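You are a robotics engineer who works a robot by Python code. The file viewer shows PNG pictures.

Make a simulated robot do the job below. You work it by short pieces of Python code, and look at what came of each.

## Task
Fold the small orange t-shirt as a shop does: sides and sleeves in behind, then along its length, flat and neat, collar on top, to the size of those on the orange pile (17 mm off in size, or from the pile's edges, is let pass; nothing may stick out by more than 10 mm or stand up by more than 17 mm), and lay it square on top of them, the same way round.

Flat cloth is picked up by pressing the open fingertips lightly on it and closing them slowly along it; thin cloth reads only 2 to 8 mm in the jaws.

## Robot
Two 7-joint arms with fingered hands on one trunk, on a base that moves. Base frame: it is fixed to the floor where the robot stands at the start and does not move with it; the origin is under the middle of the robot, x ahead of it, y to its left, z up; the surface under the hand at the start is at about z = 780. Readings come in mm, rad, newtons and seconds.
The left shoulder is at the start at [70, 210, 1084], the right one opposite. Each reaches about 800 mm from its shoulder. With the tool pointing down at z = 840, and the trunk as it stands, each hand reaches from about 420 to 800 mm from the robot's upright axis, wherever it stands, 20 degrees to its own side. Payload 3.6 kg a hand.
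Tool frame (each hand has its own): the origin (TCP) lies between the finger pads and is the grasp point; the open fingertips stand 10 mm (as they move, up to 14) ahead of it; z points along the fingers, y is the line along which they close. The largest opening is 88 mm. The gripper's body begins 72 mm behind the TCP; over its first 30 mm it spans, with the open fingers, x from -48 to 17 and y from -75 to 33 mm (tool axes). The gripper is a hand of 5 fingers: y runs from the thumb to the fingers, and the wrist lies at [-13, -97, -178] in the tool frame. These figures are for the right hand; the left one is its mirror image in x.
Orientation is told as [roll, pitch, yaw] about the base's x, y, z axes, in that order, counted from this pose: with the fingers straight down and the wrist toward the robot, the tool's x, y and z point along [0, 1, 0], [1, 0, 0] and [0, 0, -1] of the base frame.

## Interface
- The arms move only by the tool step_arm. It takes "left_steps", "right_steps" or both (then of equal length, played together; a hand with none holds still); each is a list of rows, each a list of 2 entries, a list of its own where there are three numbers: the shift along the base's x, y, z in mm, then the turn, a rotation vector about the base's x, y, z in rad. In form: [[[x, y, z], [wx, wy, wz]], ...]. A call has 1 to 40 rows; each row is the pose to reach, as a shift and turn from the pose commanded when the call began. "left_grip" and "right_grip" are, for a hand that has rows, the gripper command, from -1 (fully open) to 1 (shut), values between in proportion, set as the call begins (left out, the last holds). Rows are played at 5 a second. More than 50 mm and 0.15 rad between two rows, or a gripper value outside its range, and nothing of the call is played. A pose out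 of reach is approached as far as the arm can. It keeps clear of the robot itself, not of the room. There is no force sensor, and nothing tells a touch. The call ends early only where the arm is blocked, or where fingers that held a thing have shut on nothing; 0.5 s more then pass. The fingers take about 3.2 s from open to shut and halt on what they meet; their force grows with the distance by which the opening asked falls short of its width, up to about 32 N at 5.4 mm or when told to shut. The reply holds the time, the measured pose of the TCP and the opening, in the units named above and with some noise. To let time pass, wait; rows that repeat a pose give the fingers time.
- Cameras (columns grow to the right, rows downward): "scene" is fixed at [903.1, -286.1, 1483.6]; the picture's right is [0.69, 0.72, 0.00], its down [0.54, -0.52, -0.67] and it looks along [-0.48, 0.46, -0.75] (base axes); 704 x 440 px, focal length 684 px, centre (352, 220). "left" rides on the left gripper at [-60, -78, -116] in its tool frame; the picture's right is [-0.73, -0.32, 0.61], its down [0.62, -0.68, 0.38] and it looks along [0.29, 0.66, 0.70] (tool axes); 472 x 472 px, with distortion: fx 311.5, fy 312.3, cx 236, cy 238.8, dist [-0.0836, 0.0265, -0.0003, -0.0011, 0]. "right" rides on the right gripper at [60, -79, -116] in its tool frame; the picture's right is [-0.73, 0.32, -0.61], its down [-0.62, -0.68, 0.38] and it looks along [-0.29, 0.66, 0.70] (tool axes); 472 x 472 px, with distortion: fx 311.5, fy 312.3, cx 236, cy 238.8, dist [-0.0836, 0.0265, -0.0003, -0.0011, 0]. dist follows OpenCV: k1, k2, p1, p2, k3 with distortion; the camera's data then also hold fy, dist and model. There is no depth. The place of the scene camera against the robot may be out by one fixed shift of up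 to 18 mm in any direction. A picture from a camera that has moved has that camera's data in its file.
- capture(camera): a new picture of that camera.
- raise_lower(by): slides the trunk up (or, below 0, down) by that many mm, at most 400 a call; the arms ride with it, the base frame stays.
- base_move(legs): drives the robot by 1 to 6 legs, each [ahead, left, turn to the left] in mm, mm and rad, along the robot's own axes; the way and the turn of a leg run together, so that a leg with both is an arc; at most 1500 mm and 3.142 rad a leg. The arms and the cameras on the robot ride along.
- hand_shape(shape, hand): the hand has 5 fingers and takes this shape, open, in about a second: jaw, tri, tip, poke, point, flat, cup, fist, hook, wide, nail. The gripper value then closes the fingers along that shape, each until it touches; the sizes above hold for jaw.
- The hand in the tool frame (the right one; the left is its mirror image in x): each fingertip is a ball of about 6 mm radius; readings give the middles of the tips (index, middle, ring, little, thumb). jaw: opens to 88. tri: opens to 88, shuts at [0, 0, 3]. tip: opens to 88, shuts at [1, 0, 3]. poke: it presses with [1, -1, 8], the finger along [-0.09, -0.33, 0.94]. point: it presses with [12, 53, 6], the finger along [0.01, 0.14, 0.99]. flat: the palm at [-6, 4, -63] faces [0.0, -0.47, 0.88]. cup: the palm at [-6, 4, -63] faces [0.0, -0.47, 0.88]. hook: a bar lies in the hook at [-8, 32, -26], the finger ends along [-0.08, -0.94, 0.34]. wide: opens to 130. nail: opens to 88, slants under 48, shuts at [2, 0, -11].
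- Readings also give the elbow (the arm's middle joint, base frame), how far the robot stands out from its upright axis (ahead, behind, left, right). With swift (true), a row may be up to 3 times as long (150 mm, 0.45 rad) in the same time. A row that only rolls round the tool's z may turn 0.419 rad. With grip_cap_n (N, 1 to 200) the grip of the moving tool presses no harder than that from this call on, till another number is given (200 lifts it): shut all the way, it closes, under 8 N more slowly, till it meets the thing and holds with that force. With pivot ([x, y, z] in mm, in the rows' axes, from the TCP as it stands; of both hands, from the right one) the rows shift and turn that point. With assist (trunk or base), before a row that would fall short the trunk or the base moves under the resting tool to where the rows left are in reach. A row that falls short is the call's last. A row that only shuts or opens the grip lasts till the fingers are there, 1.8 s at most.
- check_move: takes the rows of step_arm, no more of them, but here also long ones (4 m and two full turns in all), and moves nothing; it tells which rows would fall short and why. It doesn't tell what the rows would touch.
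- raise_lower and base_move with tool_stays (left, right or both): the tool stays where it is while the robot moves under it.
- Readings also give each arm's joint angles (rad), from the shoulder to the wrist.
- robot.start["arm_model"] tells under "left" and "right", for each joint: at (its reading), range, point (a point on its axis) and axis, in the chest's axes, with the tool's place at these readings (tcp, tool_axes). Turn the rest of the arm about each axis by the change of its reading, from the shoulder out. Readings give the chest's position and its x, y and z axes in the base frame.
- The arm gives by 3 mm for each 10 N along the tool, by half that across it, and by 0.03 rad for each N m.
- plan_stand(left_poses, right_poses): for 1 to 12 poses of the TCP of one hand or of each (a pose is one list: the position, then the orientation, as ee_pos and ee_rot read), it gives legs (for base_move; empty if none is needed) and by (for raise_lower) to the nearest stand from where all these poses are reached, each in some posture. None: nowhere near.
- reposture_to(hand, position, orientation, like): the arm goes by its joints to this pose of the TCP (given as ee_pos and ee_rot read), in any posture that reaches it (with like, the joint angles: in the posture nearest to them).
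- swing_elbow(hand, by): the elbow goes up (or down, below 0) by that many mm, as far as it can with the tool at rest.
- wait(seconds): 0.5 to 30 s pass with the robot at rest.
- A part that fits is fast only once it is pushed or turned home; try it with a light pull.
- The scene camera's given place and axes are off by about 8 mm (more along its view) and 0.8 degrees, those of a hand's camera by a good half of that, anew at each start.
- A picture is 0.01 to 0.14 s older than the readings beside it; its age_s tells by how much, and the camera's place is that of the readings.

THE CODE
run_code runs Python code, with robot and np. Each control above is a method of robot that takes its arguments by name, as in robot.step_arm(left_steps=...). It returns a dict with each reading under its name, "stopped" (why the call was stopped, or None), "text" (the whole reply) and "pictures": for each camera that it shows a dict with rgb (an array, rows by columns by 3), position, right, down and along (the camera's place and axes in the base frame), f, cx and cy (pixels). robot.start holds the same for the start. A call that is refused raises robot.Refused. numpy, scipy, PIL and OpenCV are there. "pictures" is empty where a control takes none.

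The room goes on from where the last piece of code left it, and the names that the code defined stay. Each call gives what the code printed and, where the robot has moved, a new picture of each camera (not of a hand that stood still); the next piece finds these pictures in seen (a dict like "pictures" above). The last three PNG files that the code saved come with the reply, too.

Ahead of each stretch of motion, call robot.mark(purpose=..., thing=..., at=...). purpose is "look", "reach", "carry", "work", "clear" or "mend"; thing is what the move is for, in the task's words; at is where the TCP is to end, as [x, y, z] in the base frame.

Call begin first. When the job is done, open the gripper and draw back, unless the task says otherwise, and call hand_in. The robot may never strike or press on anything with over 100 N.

Request:
begin()

```text
The code runs in /workdir/runs/start0.
time: 0.0
left_ee_pos: [462.6, 204.7, 1036.2]
left_ee_rot: [0.0, 0.0, 0.0]
left_opening: 87.7
left_shape: jaw
left_fingertips: [[-5.0, 48.9, 1.8], [8.9, 49.2, 3.3], [23.0, 49.8, -0.8], [35.7, 48.0, -15.4], [0.1, -50.2, 1.7]]
left_joint angles: [2.496, 1.005, -2.159, 2.21, 1.48, -1.201, 1.178]
left_elbow: [194.0, 456.0, 1222.0]
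right_ee_pos: [484.4, -220.3, 1052.7]
right_ee_rot: [0.0, 0.002, -0.002]
right_opening: 87.7
right_shape: jaw
right_fingertips: [[5.6, 48.7, 1.9], [-8.6, 49.8, 3.4], [-21.9, 50.3, 0.2], [-36.5, 47.8, -16.5], [0.3, -50.1, 0.6]]
right_joint angles: [2.485, 1.004, -2.142, 2.1, 1.522, -1.204, 1.066]
right_elbow: [196.0, -456.0, 1222.0]
trunk travel left (down, up): [-620.0, 320.0]
robot x, y, heading: [-1.8, 1.1, 0.002]
stands out: [550.0, 270.0, 530.0, 530.0]
chest position: [2.4, 0.0, 1084.2]
chest axes: [[1.0, 0.0, -0.0022], [0.0, 1.0, 0.0], [0.0022, 0.0, 1.0]]
at 0 s; pictures: scene, right, left
```

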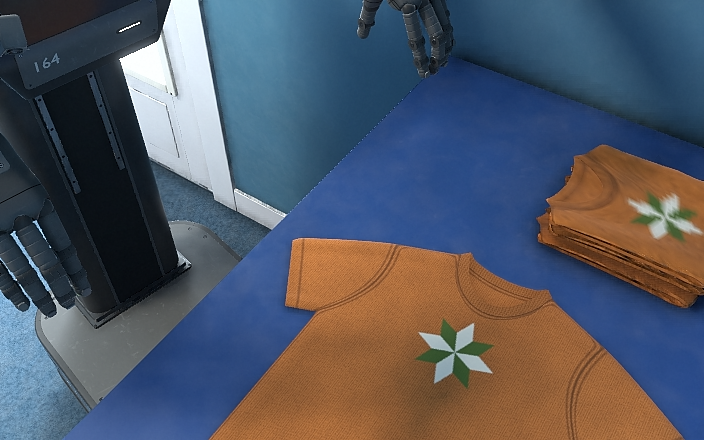

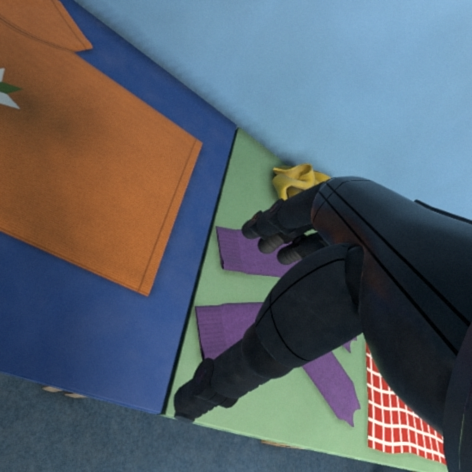

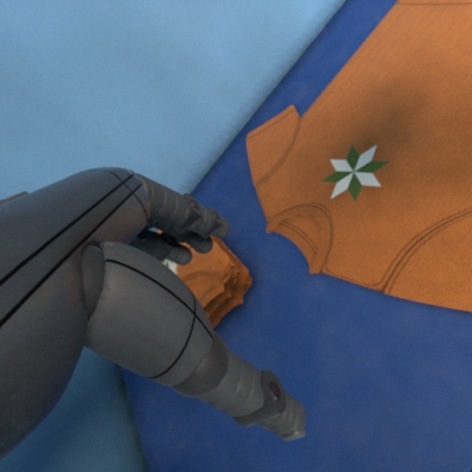

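```python
import cv2, json
from PIL import Image
S=robot.start
print(S.keys())
for k,p in S['pictures'].items():
    print(k,{a:(b if a!='rgb' else b.shape) for a,b in p.items()})
print(S['arm_model'])
Image.fromarray(S['pictures']['scene']['rgb']).resize((1408,880),Image.LANCZOS).save('s.png')
```

```text
dict_keys(['stopped', 'text', 'time', 'left_ee_pos', 'left_ee_rot', 'left_opening', 'left_shape', 'left_fingertips', 'left_joint angles', 'left_elbow', 'right_ee_pos', 'right_ee_rot', 'right_opening', 'right_shape', 'right_fingertips', 'right_joint angles', 'right_elbow', 'trunk travel left (down, up)', 'robot x, y, heading', 'stands out', 'chest position', 'chest axes', 'pictures', 'arm_model'])
scene {'position': array([ 903.1, -286.1, 1483.6]), 'right': array([0.6924, 0.7215, 0.    ]), 'down': array([ 0.5382, -0.5164, -0.6661]), 'along': array([-0.4806,  0.4612, -0.7458]), 'f': 684.2, 'cx': 352.0, 'cy': 220.0, 'age_s': 0.099, 'rgb': (440, 704, 3)}
right {'position': array([ 406.5, -161.4, 1168.9]), 'right': array([ 0.3229, -0.7258,  0.6073]), 'down': array([-0.6822, -0.6233, -0.3823]), 'along': array([ 0.656 , -0.2909, -0.6964]), 'f': 311.5, 'cx': 236.0, 'cy': 238.8, 'fy': 312.3, 'dist': array([-0.0836,  0.0265, -0.0003, -0.0011,  0.    ]), 'model': 'radial', 'age_s': 0.092, 'rgb': (472, 472, 3)}
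left {'position': array([ 383.5,  144.9, 1151.9]), 'right': array([-0.3223, -0.7268, -0.6066]), 'down': array([-0.6818,  0.6227, -0.384 ]), 'along': array([ 0.6568,  0.2898, -0.6962]), 'f': 311.5, 'cx': 236.0, 'cy': 238.8, 'fy': 312.3, 'dist': array([-0.0836,  0.0265, -0.0003, -0.0011,  0.    ]), 'model': 'radial', 'age_s': 0.079, 'rgb': (472, 472, 3)}
{'left': {'at': [2.49634, 1.00444, -2.15932, 2.20959, 1.47917, -1.20079, 1.17845], 'range': [[-1.15192, 2.96706], [-0.40143, 2.56563], [-2.56563, 2.56563], [0.03491, 2.51327], [-2.86234, 2.86234], [-1.41372, 1.41372], [-3.00197, 3.00197]], 'point': [[67.6, 142.4, 0.3], [67.6, 210.3, 0.3], [97.2, 288.0, 39.8], [191.5, 456.2, 138.7], [260.8, 387.9, 145.9], [360.4, 217.3, 131.6], [393.7, 217.3, 87.8]], 'axis': [[0.0, -1.0, 0.0], [-0.8003, 0.0, 0.5996], [-0.3217, -0.8439, -0.4294], [0.3847, 0.2979, -0.8736], [-0.5027, 0.8614, 0.0723], [-0.7357, -0.3824, -0.5591], [-0.605, -0.0001, 0.7962]], 'slides': [False, False, False, False, False, False, False], 'tcp': [458.0, 204.7, -45.8], 'tool_axes': [[-0.0001, 1.0, 0.0001], [1.0, 0.0001, 0.004], [0.004, 0.0001, -1.0]]}, 'right': {'at': [2.48465, 1.00304, -2.14152, 2.09928, 1.52123, -1.20375, 1.06622], 'range': [[-1.15192, 2.96706], [-0.40143, 2.56563], [-2.56563, 2.56563], [0.03491, 2.51327], [-2.86234, 2.86234], [-1.41372, 1.41372], [-3.00197, 3.00197]], 'point': [[67.6, -142.3, 0.3], [67.6, -210.3, 0.3], [97.7, -287.9, 39.6], [193.1, -455.7, 138.0], [267.8, -394.2, 150.9], [382.3, -232.7, 148.3], [415.5, -232.7, 104.5]], 'axis': [[0.0, -1.0, 0.0], [0.7932, 0.0, -0.6089], [0.3274, -0.8431, 0.4266], [-0.3902, 0.2905, 0.8737], [0.578, 0.8159, -0.0132], [0.6965, -0.4848, 0.529], [0.6044, -0.0011, -0.7967]], 'slides': [False, False, False, False, False, False, False], 'tcp': [479.8, -220.2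, -29.2], 'tool_axes': [[0.0019, 1.0, 0.0], [1.0, -0.0019, 0.0032], [0.0032, 0.0, -1.0]]}}
at 0 s; pictures: s.png
```

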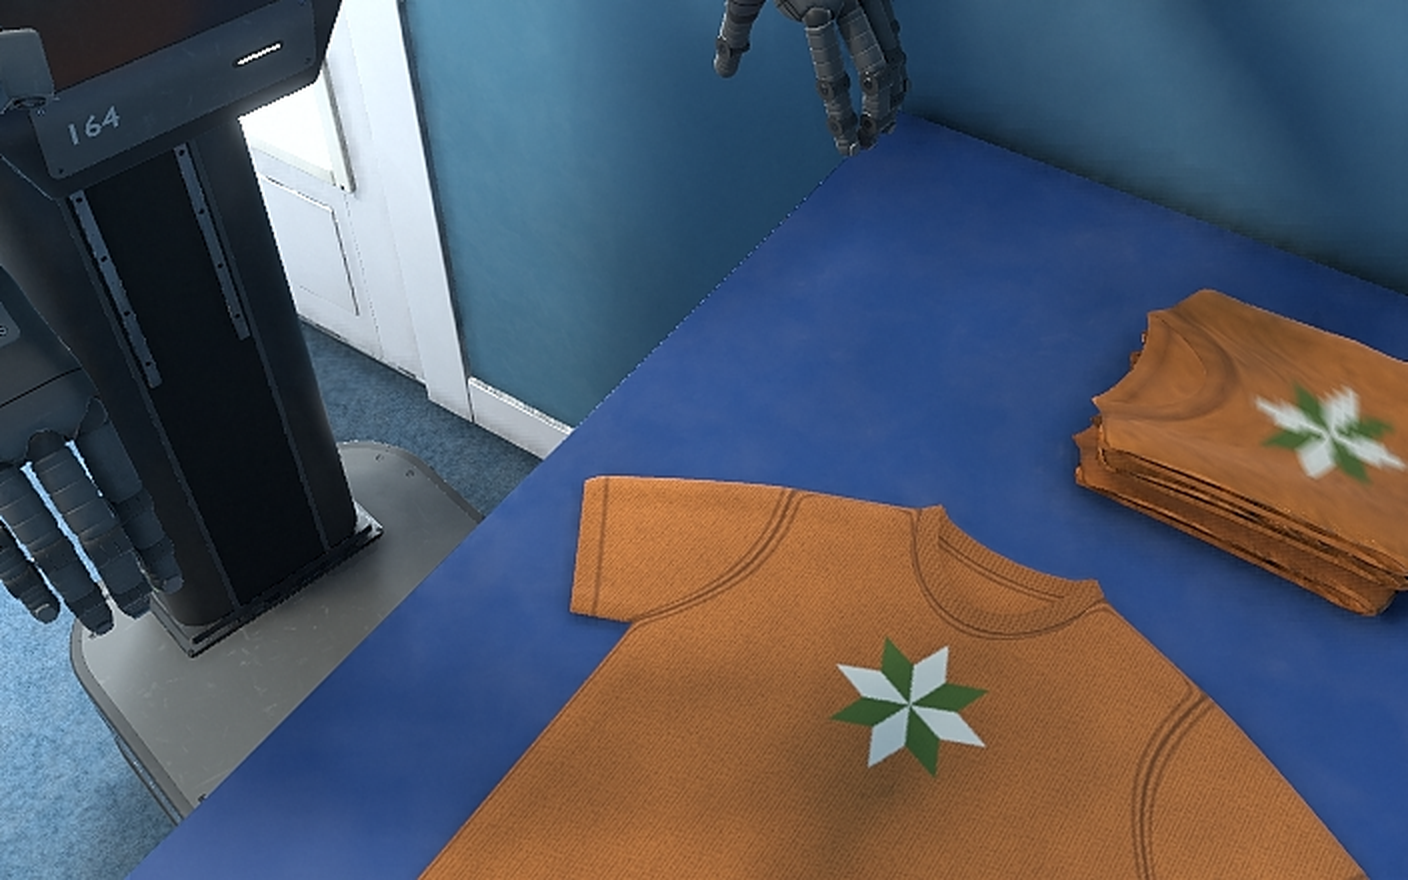

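```python
def proj(p,P):
    P=np.asarray(P,float); d=P-p['position']
    x=d@p['right']; y=d@p['down']; z=d@p['along']
    zz=np.where(z>1,z,np.nan)
    a=x/zz;b=y/zz
    if 'dist' in p:
        k1,k2,p1,p2,k3=p['dist']; r2=a*a+b*b
        s=1+k1*r2+k2*r2*r2+k3*r2**3
        a2=a*s+2*p1*a*b+p2*(r2+2*a*a); b2=b*s+p1*(r2+2*b*b)+2*p2*a*b
        a=np.where(r2<2,a2,np.nan);b=b2
    return np.stack([p['cx']+p['f']*a,p['cy']+p.get('fy',p['f'])*b],-1)
def ray(p,uv):
    uv=np.asarray(uv,float).reshape(-1,1,2)
    K=np.array([[p['f'],0,p['cx']],[0,p.get('fy',p['f']),p['cy']],[0,0,1]])
    n=cv2.undistortPoints(uv,K,np.asarray(p.get('dist',np.zeros(5)))).reshape(-1,2)
    d=n[:,:1]*p['right']+n[:,1:]*p['down']+p['along']
    return d/np.linalg.norm(d,axis=1,keepdims=True)
def hit(p,uv,z=780):
    d=ray(p,uv); t=(z-p['position'][2])/d[:,2]
    return p['position']+d*t[:,None]
def tri(obs):
    A=np.zeros((3,3));b=np.zeros(3)
    for p,uv in obs:
        d=ray(p,uv)[0]; M=np.eye(3)-np.outer(d,d); A+=M;b+=M@p['position']
    X=np.linalg.solve(A,b)
    return X,[np.round(proj(p,X)-np.array(uv),1) for p,uv in obs]
def ortho(p,z=780,xr=(250,1050),yr=(-500,600),s=1.0,grid=50):
    # up=+x, left=+y
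    xs=np.arange(xr[1],xr[0],-1/s); ys=np.arange(yr[1],yr[0],-1/s)
    X,Y=np.meshgrid(xs,ys,indexing='ij')
    uv=proj(p,np.stack([X,Y,np.full_like(X,z)],-1))
    uv=np.nan_to_num(uv,nan=-10).astype(np.float32)
    im=cv2.remap(np.ascontiguousarray(p['rgb']),uv[...,0],uv[...,1],cv2.INTER_CUBIC)
    if grid:
        ov=im.copy()
        for x in range(int(np.ceil(xr[0]/grid)*grid),xr[1],grid):
            r=int(round((xr[1]-x)*s)); cv2.line(ov,(0,r),(im.shape[1],r),(255,255,255),1)
        for y in range(int(np.ceil(yr[0]/grid)*grid),yr[1],grid):
            c=int(round((yr[1]-y)*s)); cv2.line(ov,(c,0),(c,im.shape[0]),(255,255,255),1)
        im=cv2.addWeighted(im,0.75,ov,0.25,0)
        for x in range(int(np.ceil(xr[0]/grid)*grid),xr[1],grid):
            r=int(round((xr[1]-x)*s)); cv2.putText(im,str(x),(2,r-2),0,0.4,(255,255,0),1)
        for y in range(int(np.ceil(yr[0]/grid)*grid),yr[1],grid):
            c=int(round((yr[1]-y)*s)); cv2.putText(im,str(y),(c+2,12),0,0.4,(255,255,0),1)
    return im
def save(im,n): Image.fromarray(im).save(n)
P0=S['pictures']
for k in P0: save(ortho(P0[k],yr=(-550,650)),f'o_{k}.png')
```

```text
at 0 s; pictures: o_scene.png, o_right.png, o_left.png
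```

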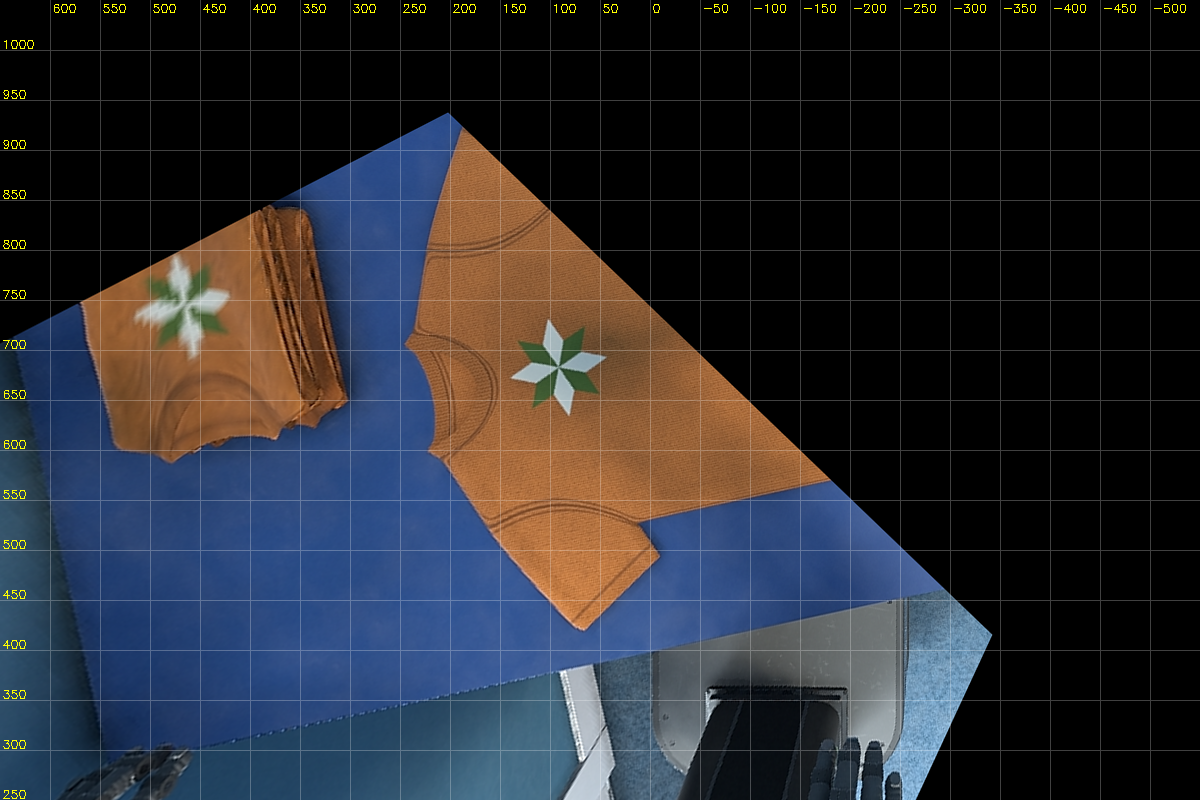

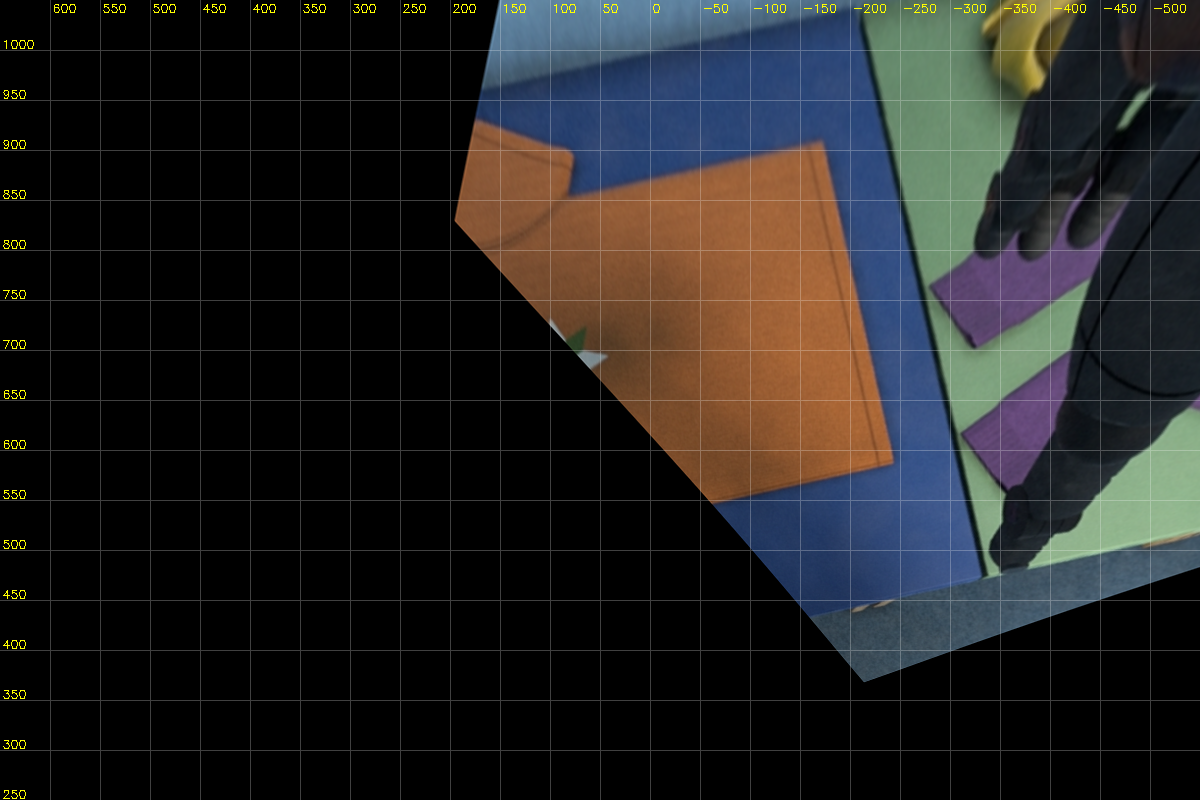

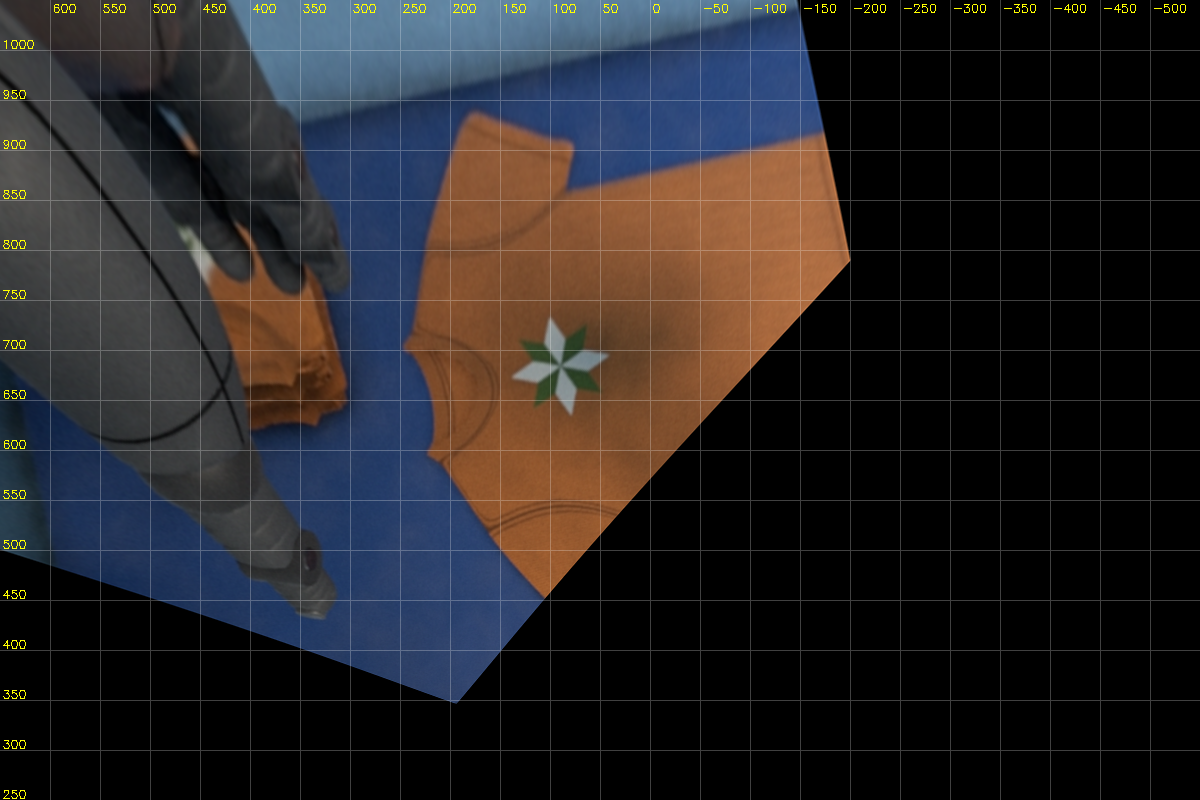

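```python
sc=[robot.capture(camera='scene')['pictures']['scene'] for i in range(6)]
avg=np.mean([s['rgb'].astype(float) for s in sc],0).astype(np.uint8)
SC=dict(sc[0]); SC['rgb']=avg
def crop(p,x0,y0,x1,y1,k,name,step=10):
    im=cv2.resize(p['rgb'][y0:y1,x0:x1],None,fx=k,fy=k,interpolation=cv2.INTER_CUBIC)
    for x in range((x0//step+1)*step,x1,step):
        c=int((x-x0+.5)*k); cv2.line(im,(c,0),(c,6),(255,255,0),1); 
        if x%(2*step)==0: cv2.putText(im,str(x),(c-10,18),0,0.4,(255,255,0),1)
    for y in range((y0//step+1)*step,y1,step):
        r=int((y-y0+.5)*k); cv2.line(im,(0,r),(6,r),(255,255,0),1)
        if y%(2*step)==0: cv2.putText(im,str(y),(8,r+4),0,0.4,(255,255,0),1)
    save(im,name)
crop(SC,520,130,704,320,6,'a.png')
crop(SC,270,220,620,400,4,'b.png')
crop(P0['left'],150,200,340,340,6,'c.png')
print('skirting',hit(SC,[[236,211],[270,229]],0))
print('base',hit(SC,[[195,222],[240,258],[88,410],[38,325]],200),hit(SC,[[195,222],[240,258],[88,410],[38,325]],300))
print('table',hit(SC,[[66,439],[286,214],[452,56],[703,147]],780))
```

```text
skirting [[-314.85805262  409.70438492    0.        ]
 [-191.08220157  437.32799788    0.        ]]
base [[-191.94833639  218.81287375  200.        ]
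 [ -21.81157197  229.46478363  200.        ]
 [  77.99315098 -231.75755434  200.        ]
 [-180.31611864 -209.15694229  200.        ]] [[-106.6376215   179.47718711  300.        ]
 [  50.24448693  189.29925047  300.        ]
 [ 142.27383414 -235.99115092  300.        ]
 [ -95.91162202 -215.15125965  300.        ]]
table [[ 464.53816737 -290.26867758  780.        ]
 [ 378.1179252    90.5661041   780.        ]
 [ 292.81011789  542.69216493  780.        ]
 [ 712.46207145  638.25855398  780.        ]]
at 0 s; pictures: a.png, b.png, c.png
```

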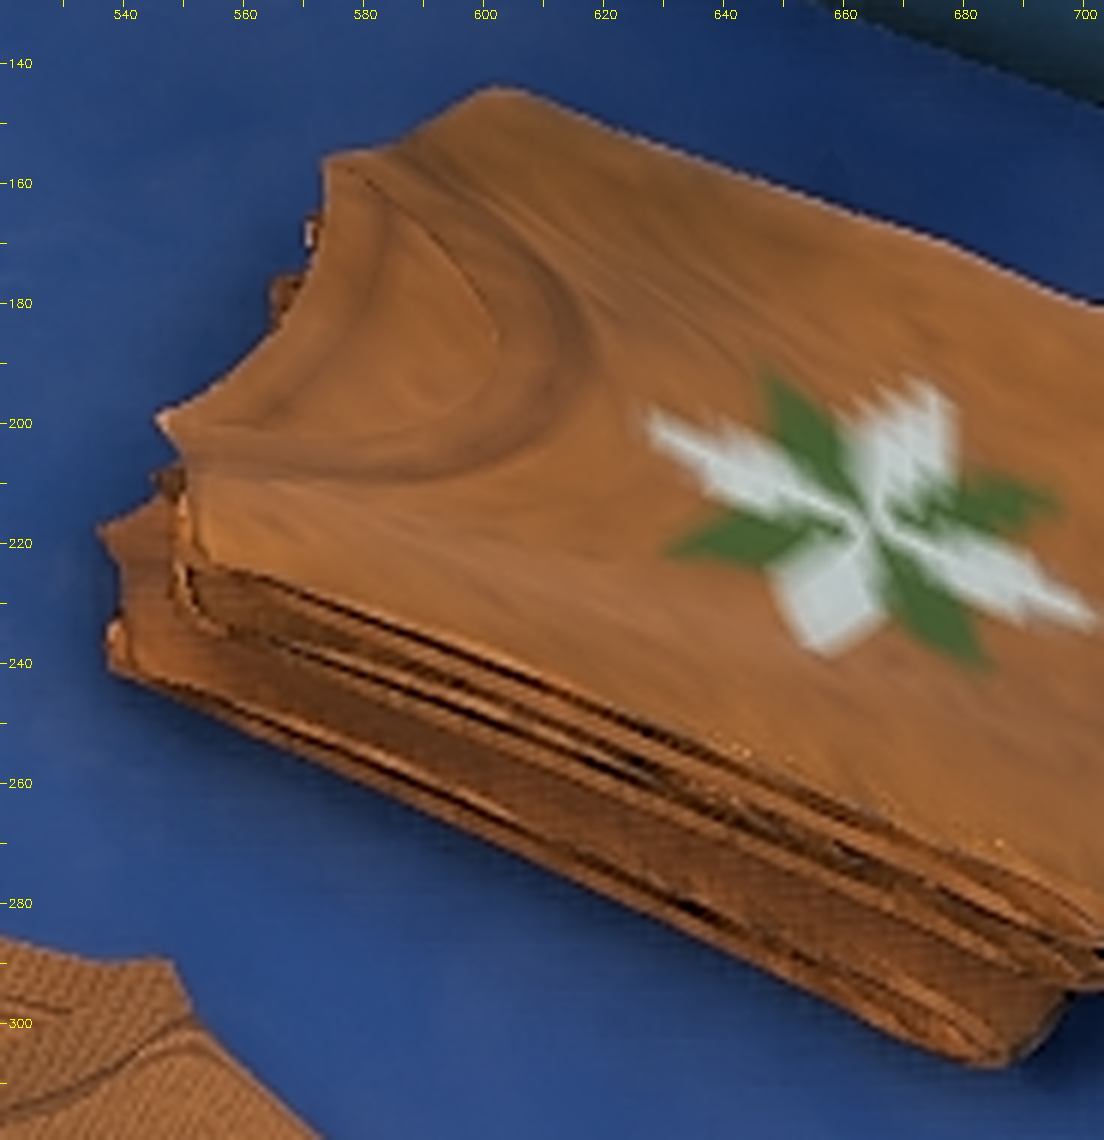

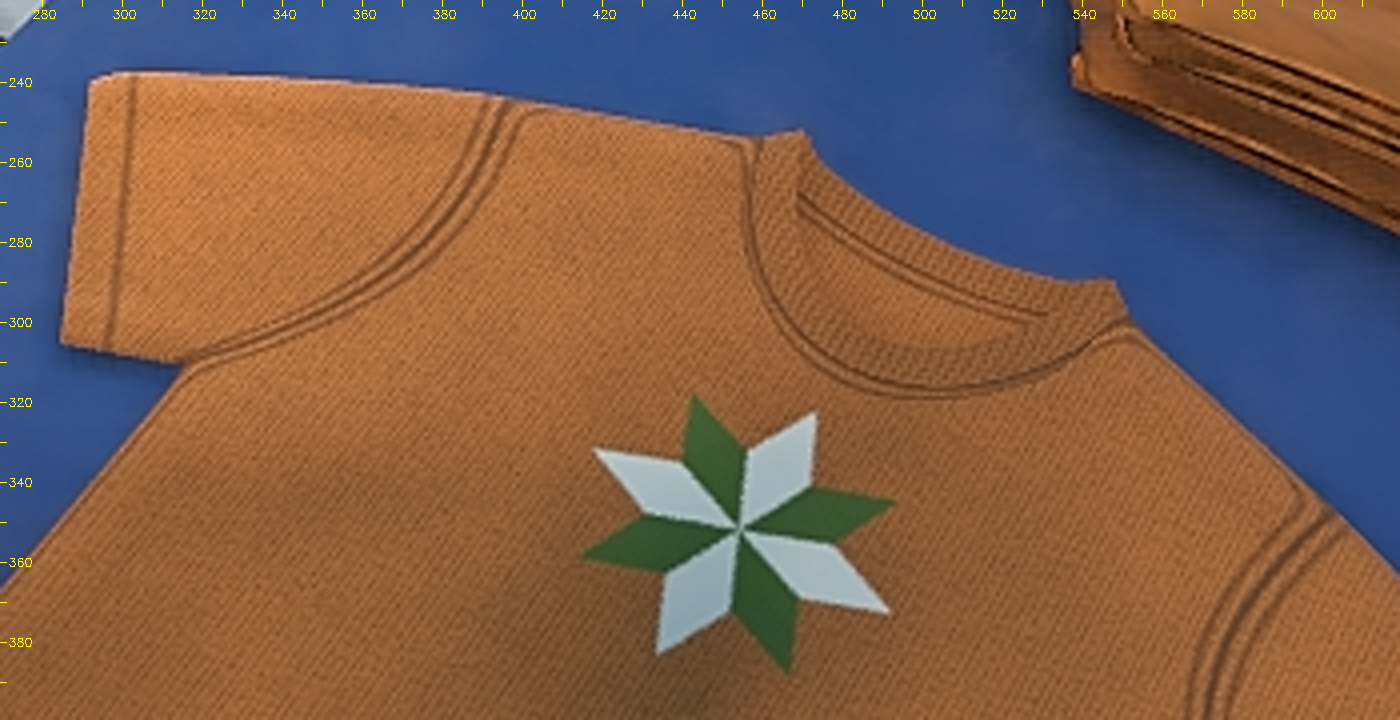

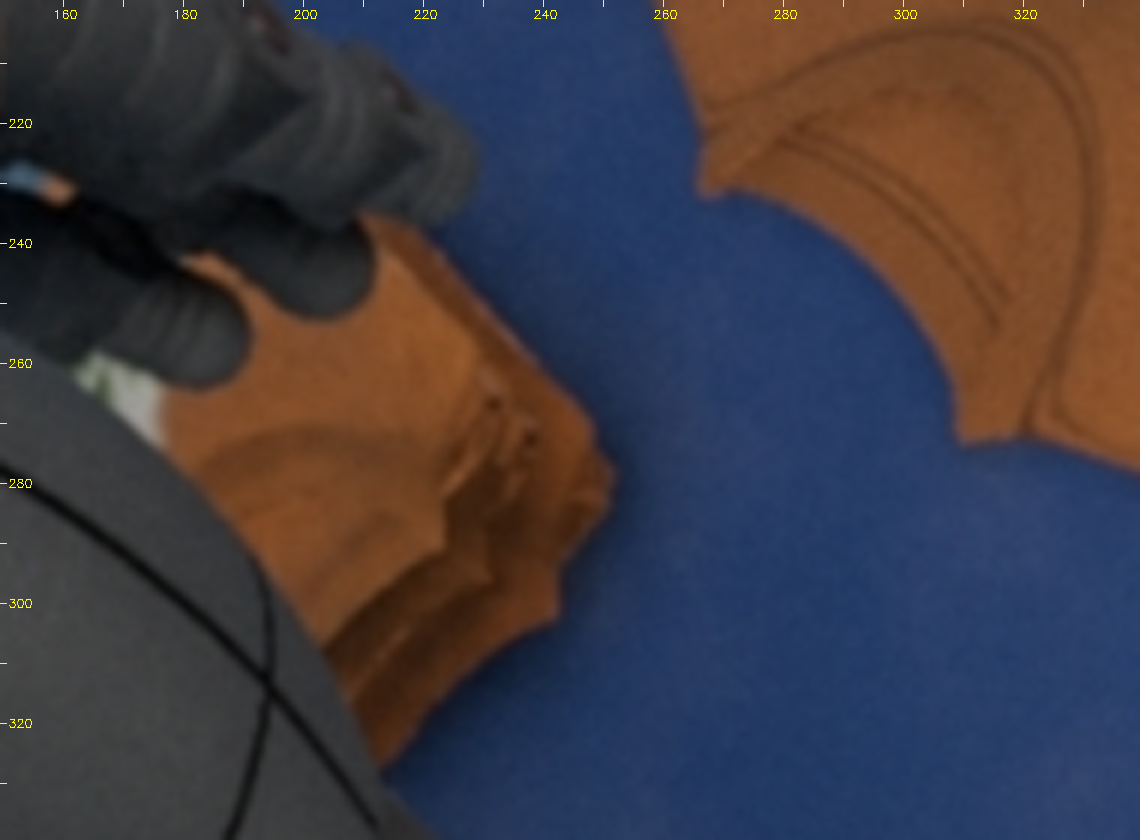

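```python
L0=P0['left'];R0=P0['right']
for n,a,b in [('pile top tip',(545.5,199),(223.5,290)),('2nd',(545,209),(231.5,296)),('3rd',(535.5,217),(242.5,303)),('pile corner',(537.5,239),(252,279)),
  ('collar near',(469.5,252),(309,273.5)),('collar far',(547.5,289.5),(265.5,232)),('star',(453.7,351.5),(353.5,173))]:
    print(n,tri([(SC,a),(L0,b)]))
TH=np.radians(12.3)
U=np.array([np.cos(TH),np.sin(TH),0]);V=np.array([-np.sin(TH),np.cos(TH),0]);Z=np.array([0,0,1.])
def uv_(P): P=np.asarray(P,float); return np.stack([P@U,P@V,P@Z],-1)
def xy_(q): q=np.asarray(q,float); return q[...,:1]*U+q[...,1:2]*V+q[...,2:3]*Z
def orthoT(p,z=782,ur=(350,1030),vr=(-480,500),s=1.3,grid=50):
    us=ur[1]-np.arange(int((ur[1]-ur[0])*s))/s; vs=vr[1]-np.arange(int((vr[1]-vr[0])*s))/s
    A,B=np.meshgrid(us,vs,indexing='ij')
    uv=proj(p,xy_(np.stack([A,B,np.full_like(A,z)],-1)))
    uv=np.nan_to_num(uv,nan=-10).astype(np.float32)
    im=cv2.remap(np.ascontiguousarray(p['rgb']),uv[...,0],uv[...,1],cv2.INTER_CUBIC)
    if grid:
        ov=im.copy()
        for x in range(int(np.ceil(ur[0]/grid)*grid),ur[1],grid):
            r=int(round((ur[1]-x)*s)); cv2.line(ov,(0,r),(im.shape[1],r),(255,255,255),1)
        for y in range(int(np.ceil(vr[0]/grid)*grid),vr[1],grid):
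            c=int(round((vr[1]-y)*s)); cv2.line(ov,(c,0),(c,im.shape[0]),(255,255,255),1)
        im=cv2.addWeighted(im,0.78,ov,0.22,0)
        for x in range(int(np.ceil(ur[0]/grid)*grid),ur[1],grid):
            r=int(round((ur[1]-x)*s)); cv2.putText(im,str(x),(2,r-2),0,0.4,(255,255,0),1)
        for y in range(int(np.ceil(vr[0]/grid)*grid),vr[1],grid):
            c=int(round((vr[1]-y)*s)); cv2.putText(im,str(y),(c+2,12),0,0.4,(255,255,0),1)
    return im
def omask(p):
    hsv=cv2.cvtColor(p['rgb'],cv2.COLOR_RGB2HSV).astype(int); r=p['rgb'].astype(int)
    return ((r[...,0]-r[...,2])>15)&(hsv[...,0]<22)&(hsv[...,1]>70)
for nm,p in [('s',SC),('l',L0),('r',R0)]:
    q=dict(p); q['rgb']=(omask(p)*255).astype(np.uint8)
    m=orthoT(q,s=1,grid=0)>127
    cs,_=cv2.findContours(m.astype(np.uint8),cv2.RETR_EXTERNAL,cv2.CHAIN_APPROX_NONE)
    c=max(cs,key=cv2.contourArea); a=cv2.approxPolyDP(c,2.5,True)[:,0]
    print(nm,[(1030-r,500-cc) for cc,r in a.tolist()])
save(orthoT(SC),'a.png');save(orthoT(L0),'b.png')
```

```text
pile top tip (array([630.1885605 , 331.1359511 , 826.59810522]), [array([ 0.1, -0.1]), array([ 0.2, -0. ])])
2nd (array([630.85288266, 336.5097805 , 802.77923282]), [array([-0.3,  0.3]), array([-0.4,  0. ])])
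3rd (array([622.44846176, 334.02982063, 782.23905995]), [array([-0.,  0.]), array([-0.1,  0. ])])
pile corner (array([647.51357812, 304.16455647, 780.85394606]), [array([-0.2,  0.2]), array([-0.2,  0. ])])
collar near (array([597.3502746 , 224.27040306, 777.43286495]), [array([ 0.3, -0.2]), array([ 0.4, -0. ])])
collar far (array([705.19130778, 248.50141315, 777.34444487]), [array([ 0.4, -0.3]), array([ 0.4, -0. ])])
star (array([682.12151204,  91.44745282, 779.89930048]), [array([-0.2,  0.1]), array([-0.2,  0. ])])
s [(940, -15), (856, 34), (766, 69), (741, 87), (731, 78), (704, 71), (660, 73), (632, 86), (624, 76), (609, 68), (520, 34), (442, -10), (427, -27), (482, -114), (518, -100), (520, -102), (520, -298)]
l [(856, -363), (852, -265), (854, -176), (851, -162), (854, -102), (860, -99), (891, -114), (900, -113), (908, -91), (949, -29), (944, -18), (922, -1), (852, 38), (748, 79), (739, 89), (717, 78), (691, 74), (649, 78), (628, 89), (608, 74), (530, 44), (465, 8), (728, -361)]
r [(943, -28), (850, 13), (732, -55), (732, -62), (712, -71), (719, -87), (717, -92), (697, -86), (689, -106), (685, -107), (675, -88), (522, -176), (521, -360), (535, -363), (844, -361), (848, -357), (847, -107), (849, -103), (857, -103), (883, -115), (891, -114)]
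at 0 s; pictures: a.png, b.png
```

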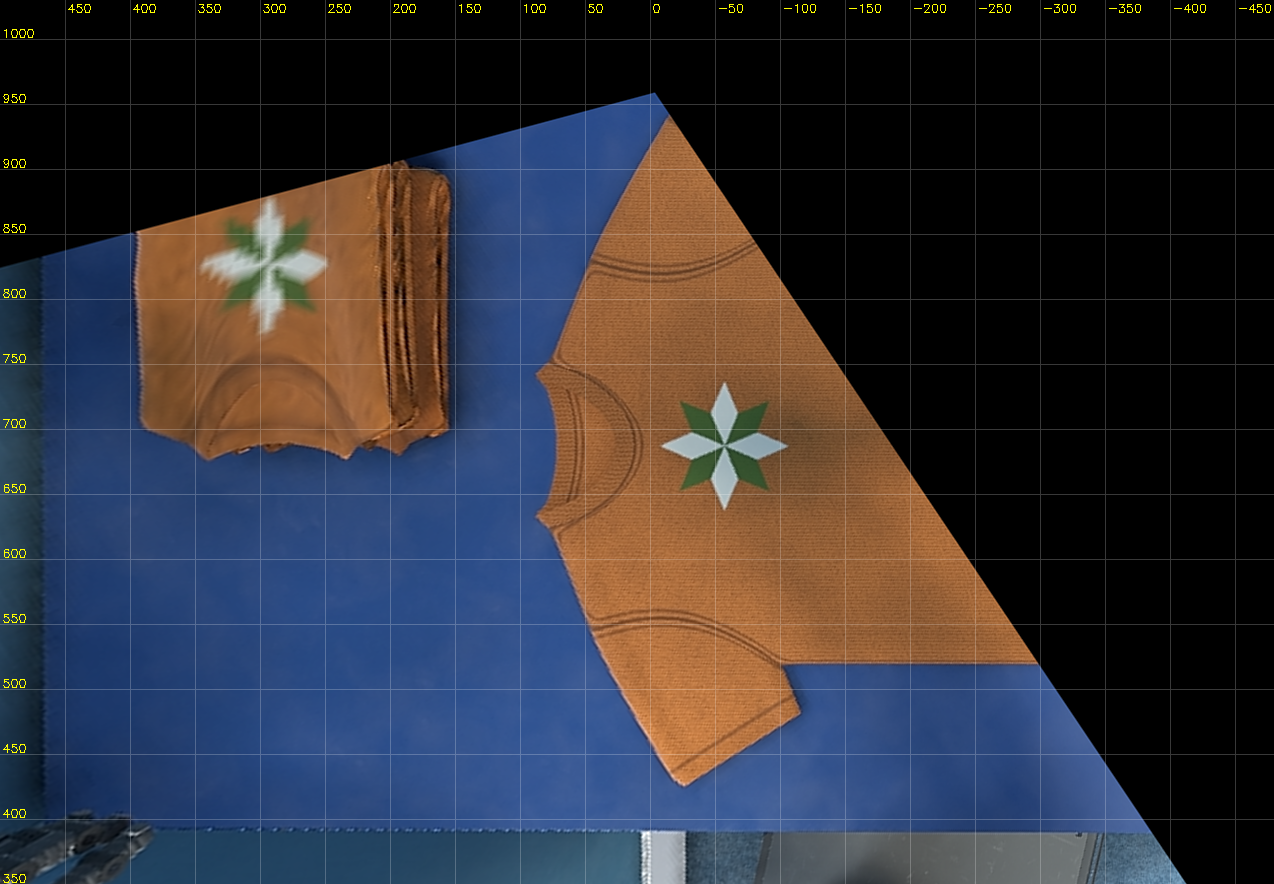

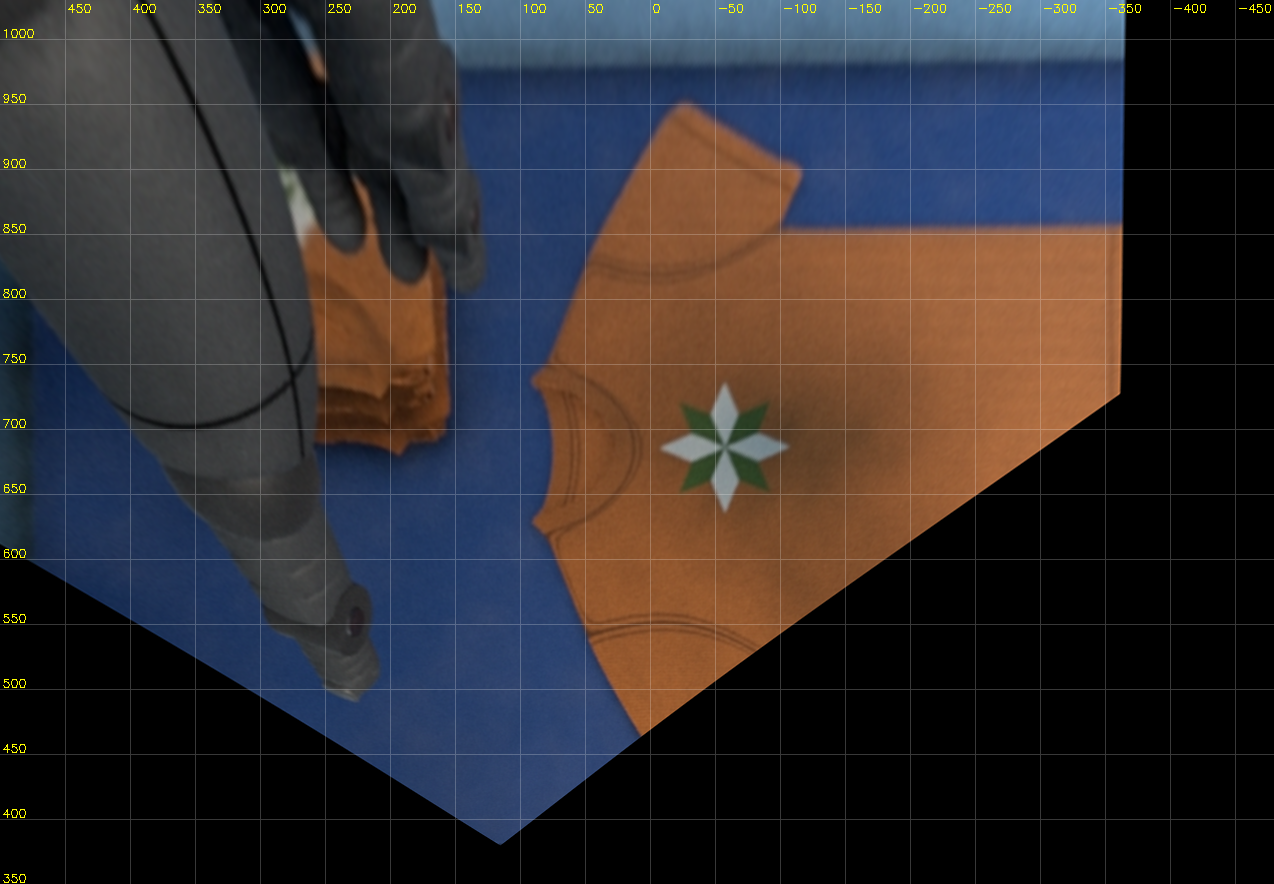

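```python
save(ortho(SC,z=190,xr=(-400,300),yr=(-400,500),s=1.2),'a.png')
save(ortho(R0,z=190,xr=(100,700),yr=(-700,200),s=1.2),'b.png')
save(orthoT(SC,z=830,ur=(620,950),vr=(100,420),s=3,grid=20),'c.png')
from scipy.spatial.transform import Rotation as Rot
from scipy.optimize import least_squares
AM=S['arm_model']
R0T=np.array([[0,1,0],[1,0,0],[0,0,-1.]]).T
def Rtool(rpy): return Rot.from_euler('xyz',rpy).as_matrix()@R0T
def fk(h,q):
    m=AM[h]; R=np.eye(3); t=np.zeros(3); pts=[]
    for i in range(7):
        p=np.array(m['point'][i]); a=np.array(m['axis'][i]); a=a/np.linalg.norm(a)
        pts.append(R@p+t)
        Ri=Rot.from_rotvec(a*(q[i]-m['at'][i])).as_matrix()
        t=t+R@(p-Ri@p); R=R@Ri
    return R@np.array(m['tcp'])+t, R@np.array(m['tool_axes']).T, np.array(pts)
print(fk('left',AM['left']['at']))
def pose(u,v,z,yaw=0,pitch=0,roll=0):
    return list(xy_([u,v,z]))+[np.radians(roll),np.radians(pitch),TH+np.radians(yaw)]
for nm,l,r in [('far fold',[pose(775,45,790),pose(575,45,990)],[pose(775,-345,790),pose(575,-345,990)]),
   ('near fold',[pose(600,45,790),pose(790,45,990)],[pose(600,-345,790),pose(790,-345,990)]),
   ('pile2',[pose(890,320,855),pose(680,320,1080)],[pose(890,180,855),pose(680,180,1080)]),
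   ('pile2 tilt',[pose(890,320,855,0,-25),pose(680,320,1080,0,-25)],[pose(890,180,855,20,-25),pose(680,180,1080,20,-25)]),
   ]:
    try:
        r_=robot.plan_stand(left_poses=[list(map(float,x)) for x in l],right_poses=[list(map(float,x)) for x in r]); print(nm,r_['text'])
    except Exception as e: print(nm,e)
```

```text
(array([458. , 204.7, -45.8]), array([[-1.e-04,  1.e+00,  4.e-03],
       [ 1.e+00,  1.e-04,  1.e-04],
       [ 1.e-04,  4.e-03, -1.e+00]]), array([[6.760e+01, 1.424e+02, 3.000e-01],
       [6.760e+01, 2.103e+02, 3.000e-01],
       [9.720e+01, 2.880e+02, 3.980e+01],
       [1.915e+02, 4.562e+02, 1.387e+02],
       [2.608e+02, 3.879e+02, 1.459e+02],
       [3.604e+02, 2.173e+02, 1.316e+02],
       [3.937e+02, 2.173e+02, 8.780e+01]]))
far fold legs: [[225.0, 150.0, 0.0]]
by: 0.0
near fold legs: [[225.0, 75.0, 0.0]]
by: 0.0
pile2 legs: [[300.0, 150.0, 0.0], [0.0, 0.0, 0.262]]
by: 0.0
pile2 tilt legs: [[225.0, 225.0, 0.0]]
by: -100.0
at 0 s; pictures: scene, a.png, b.png, c.png
```

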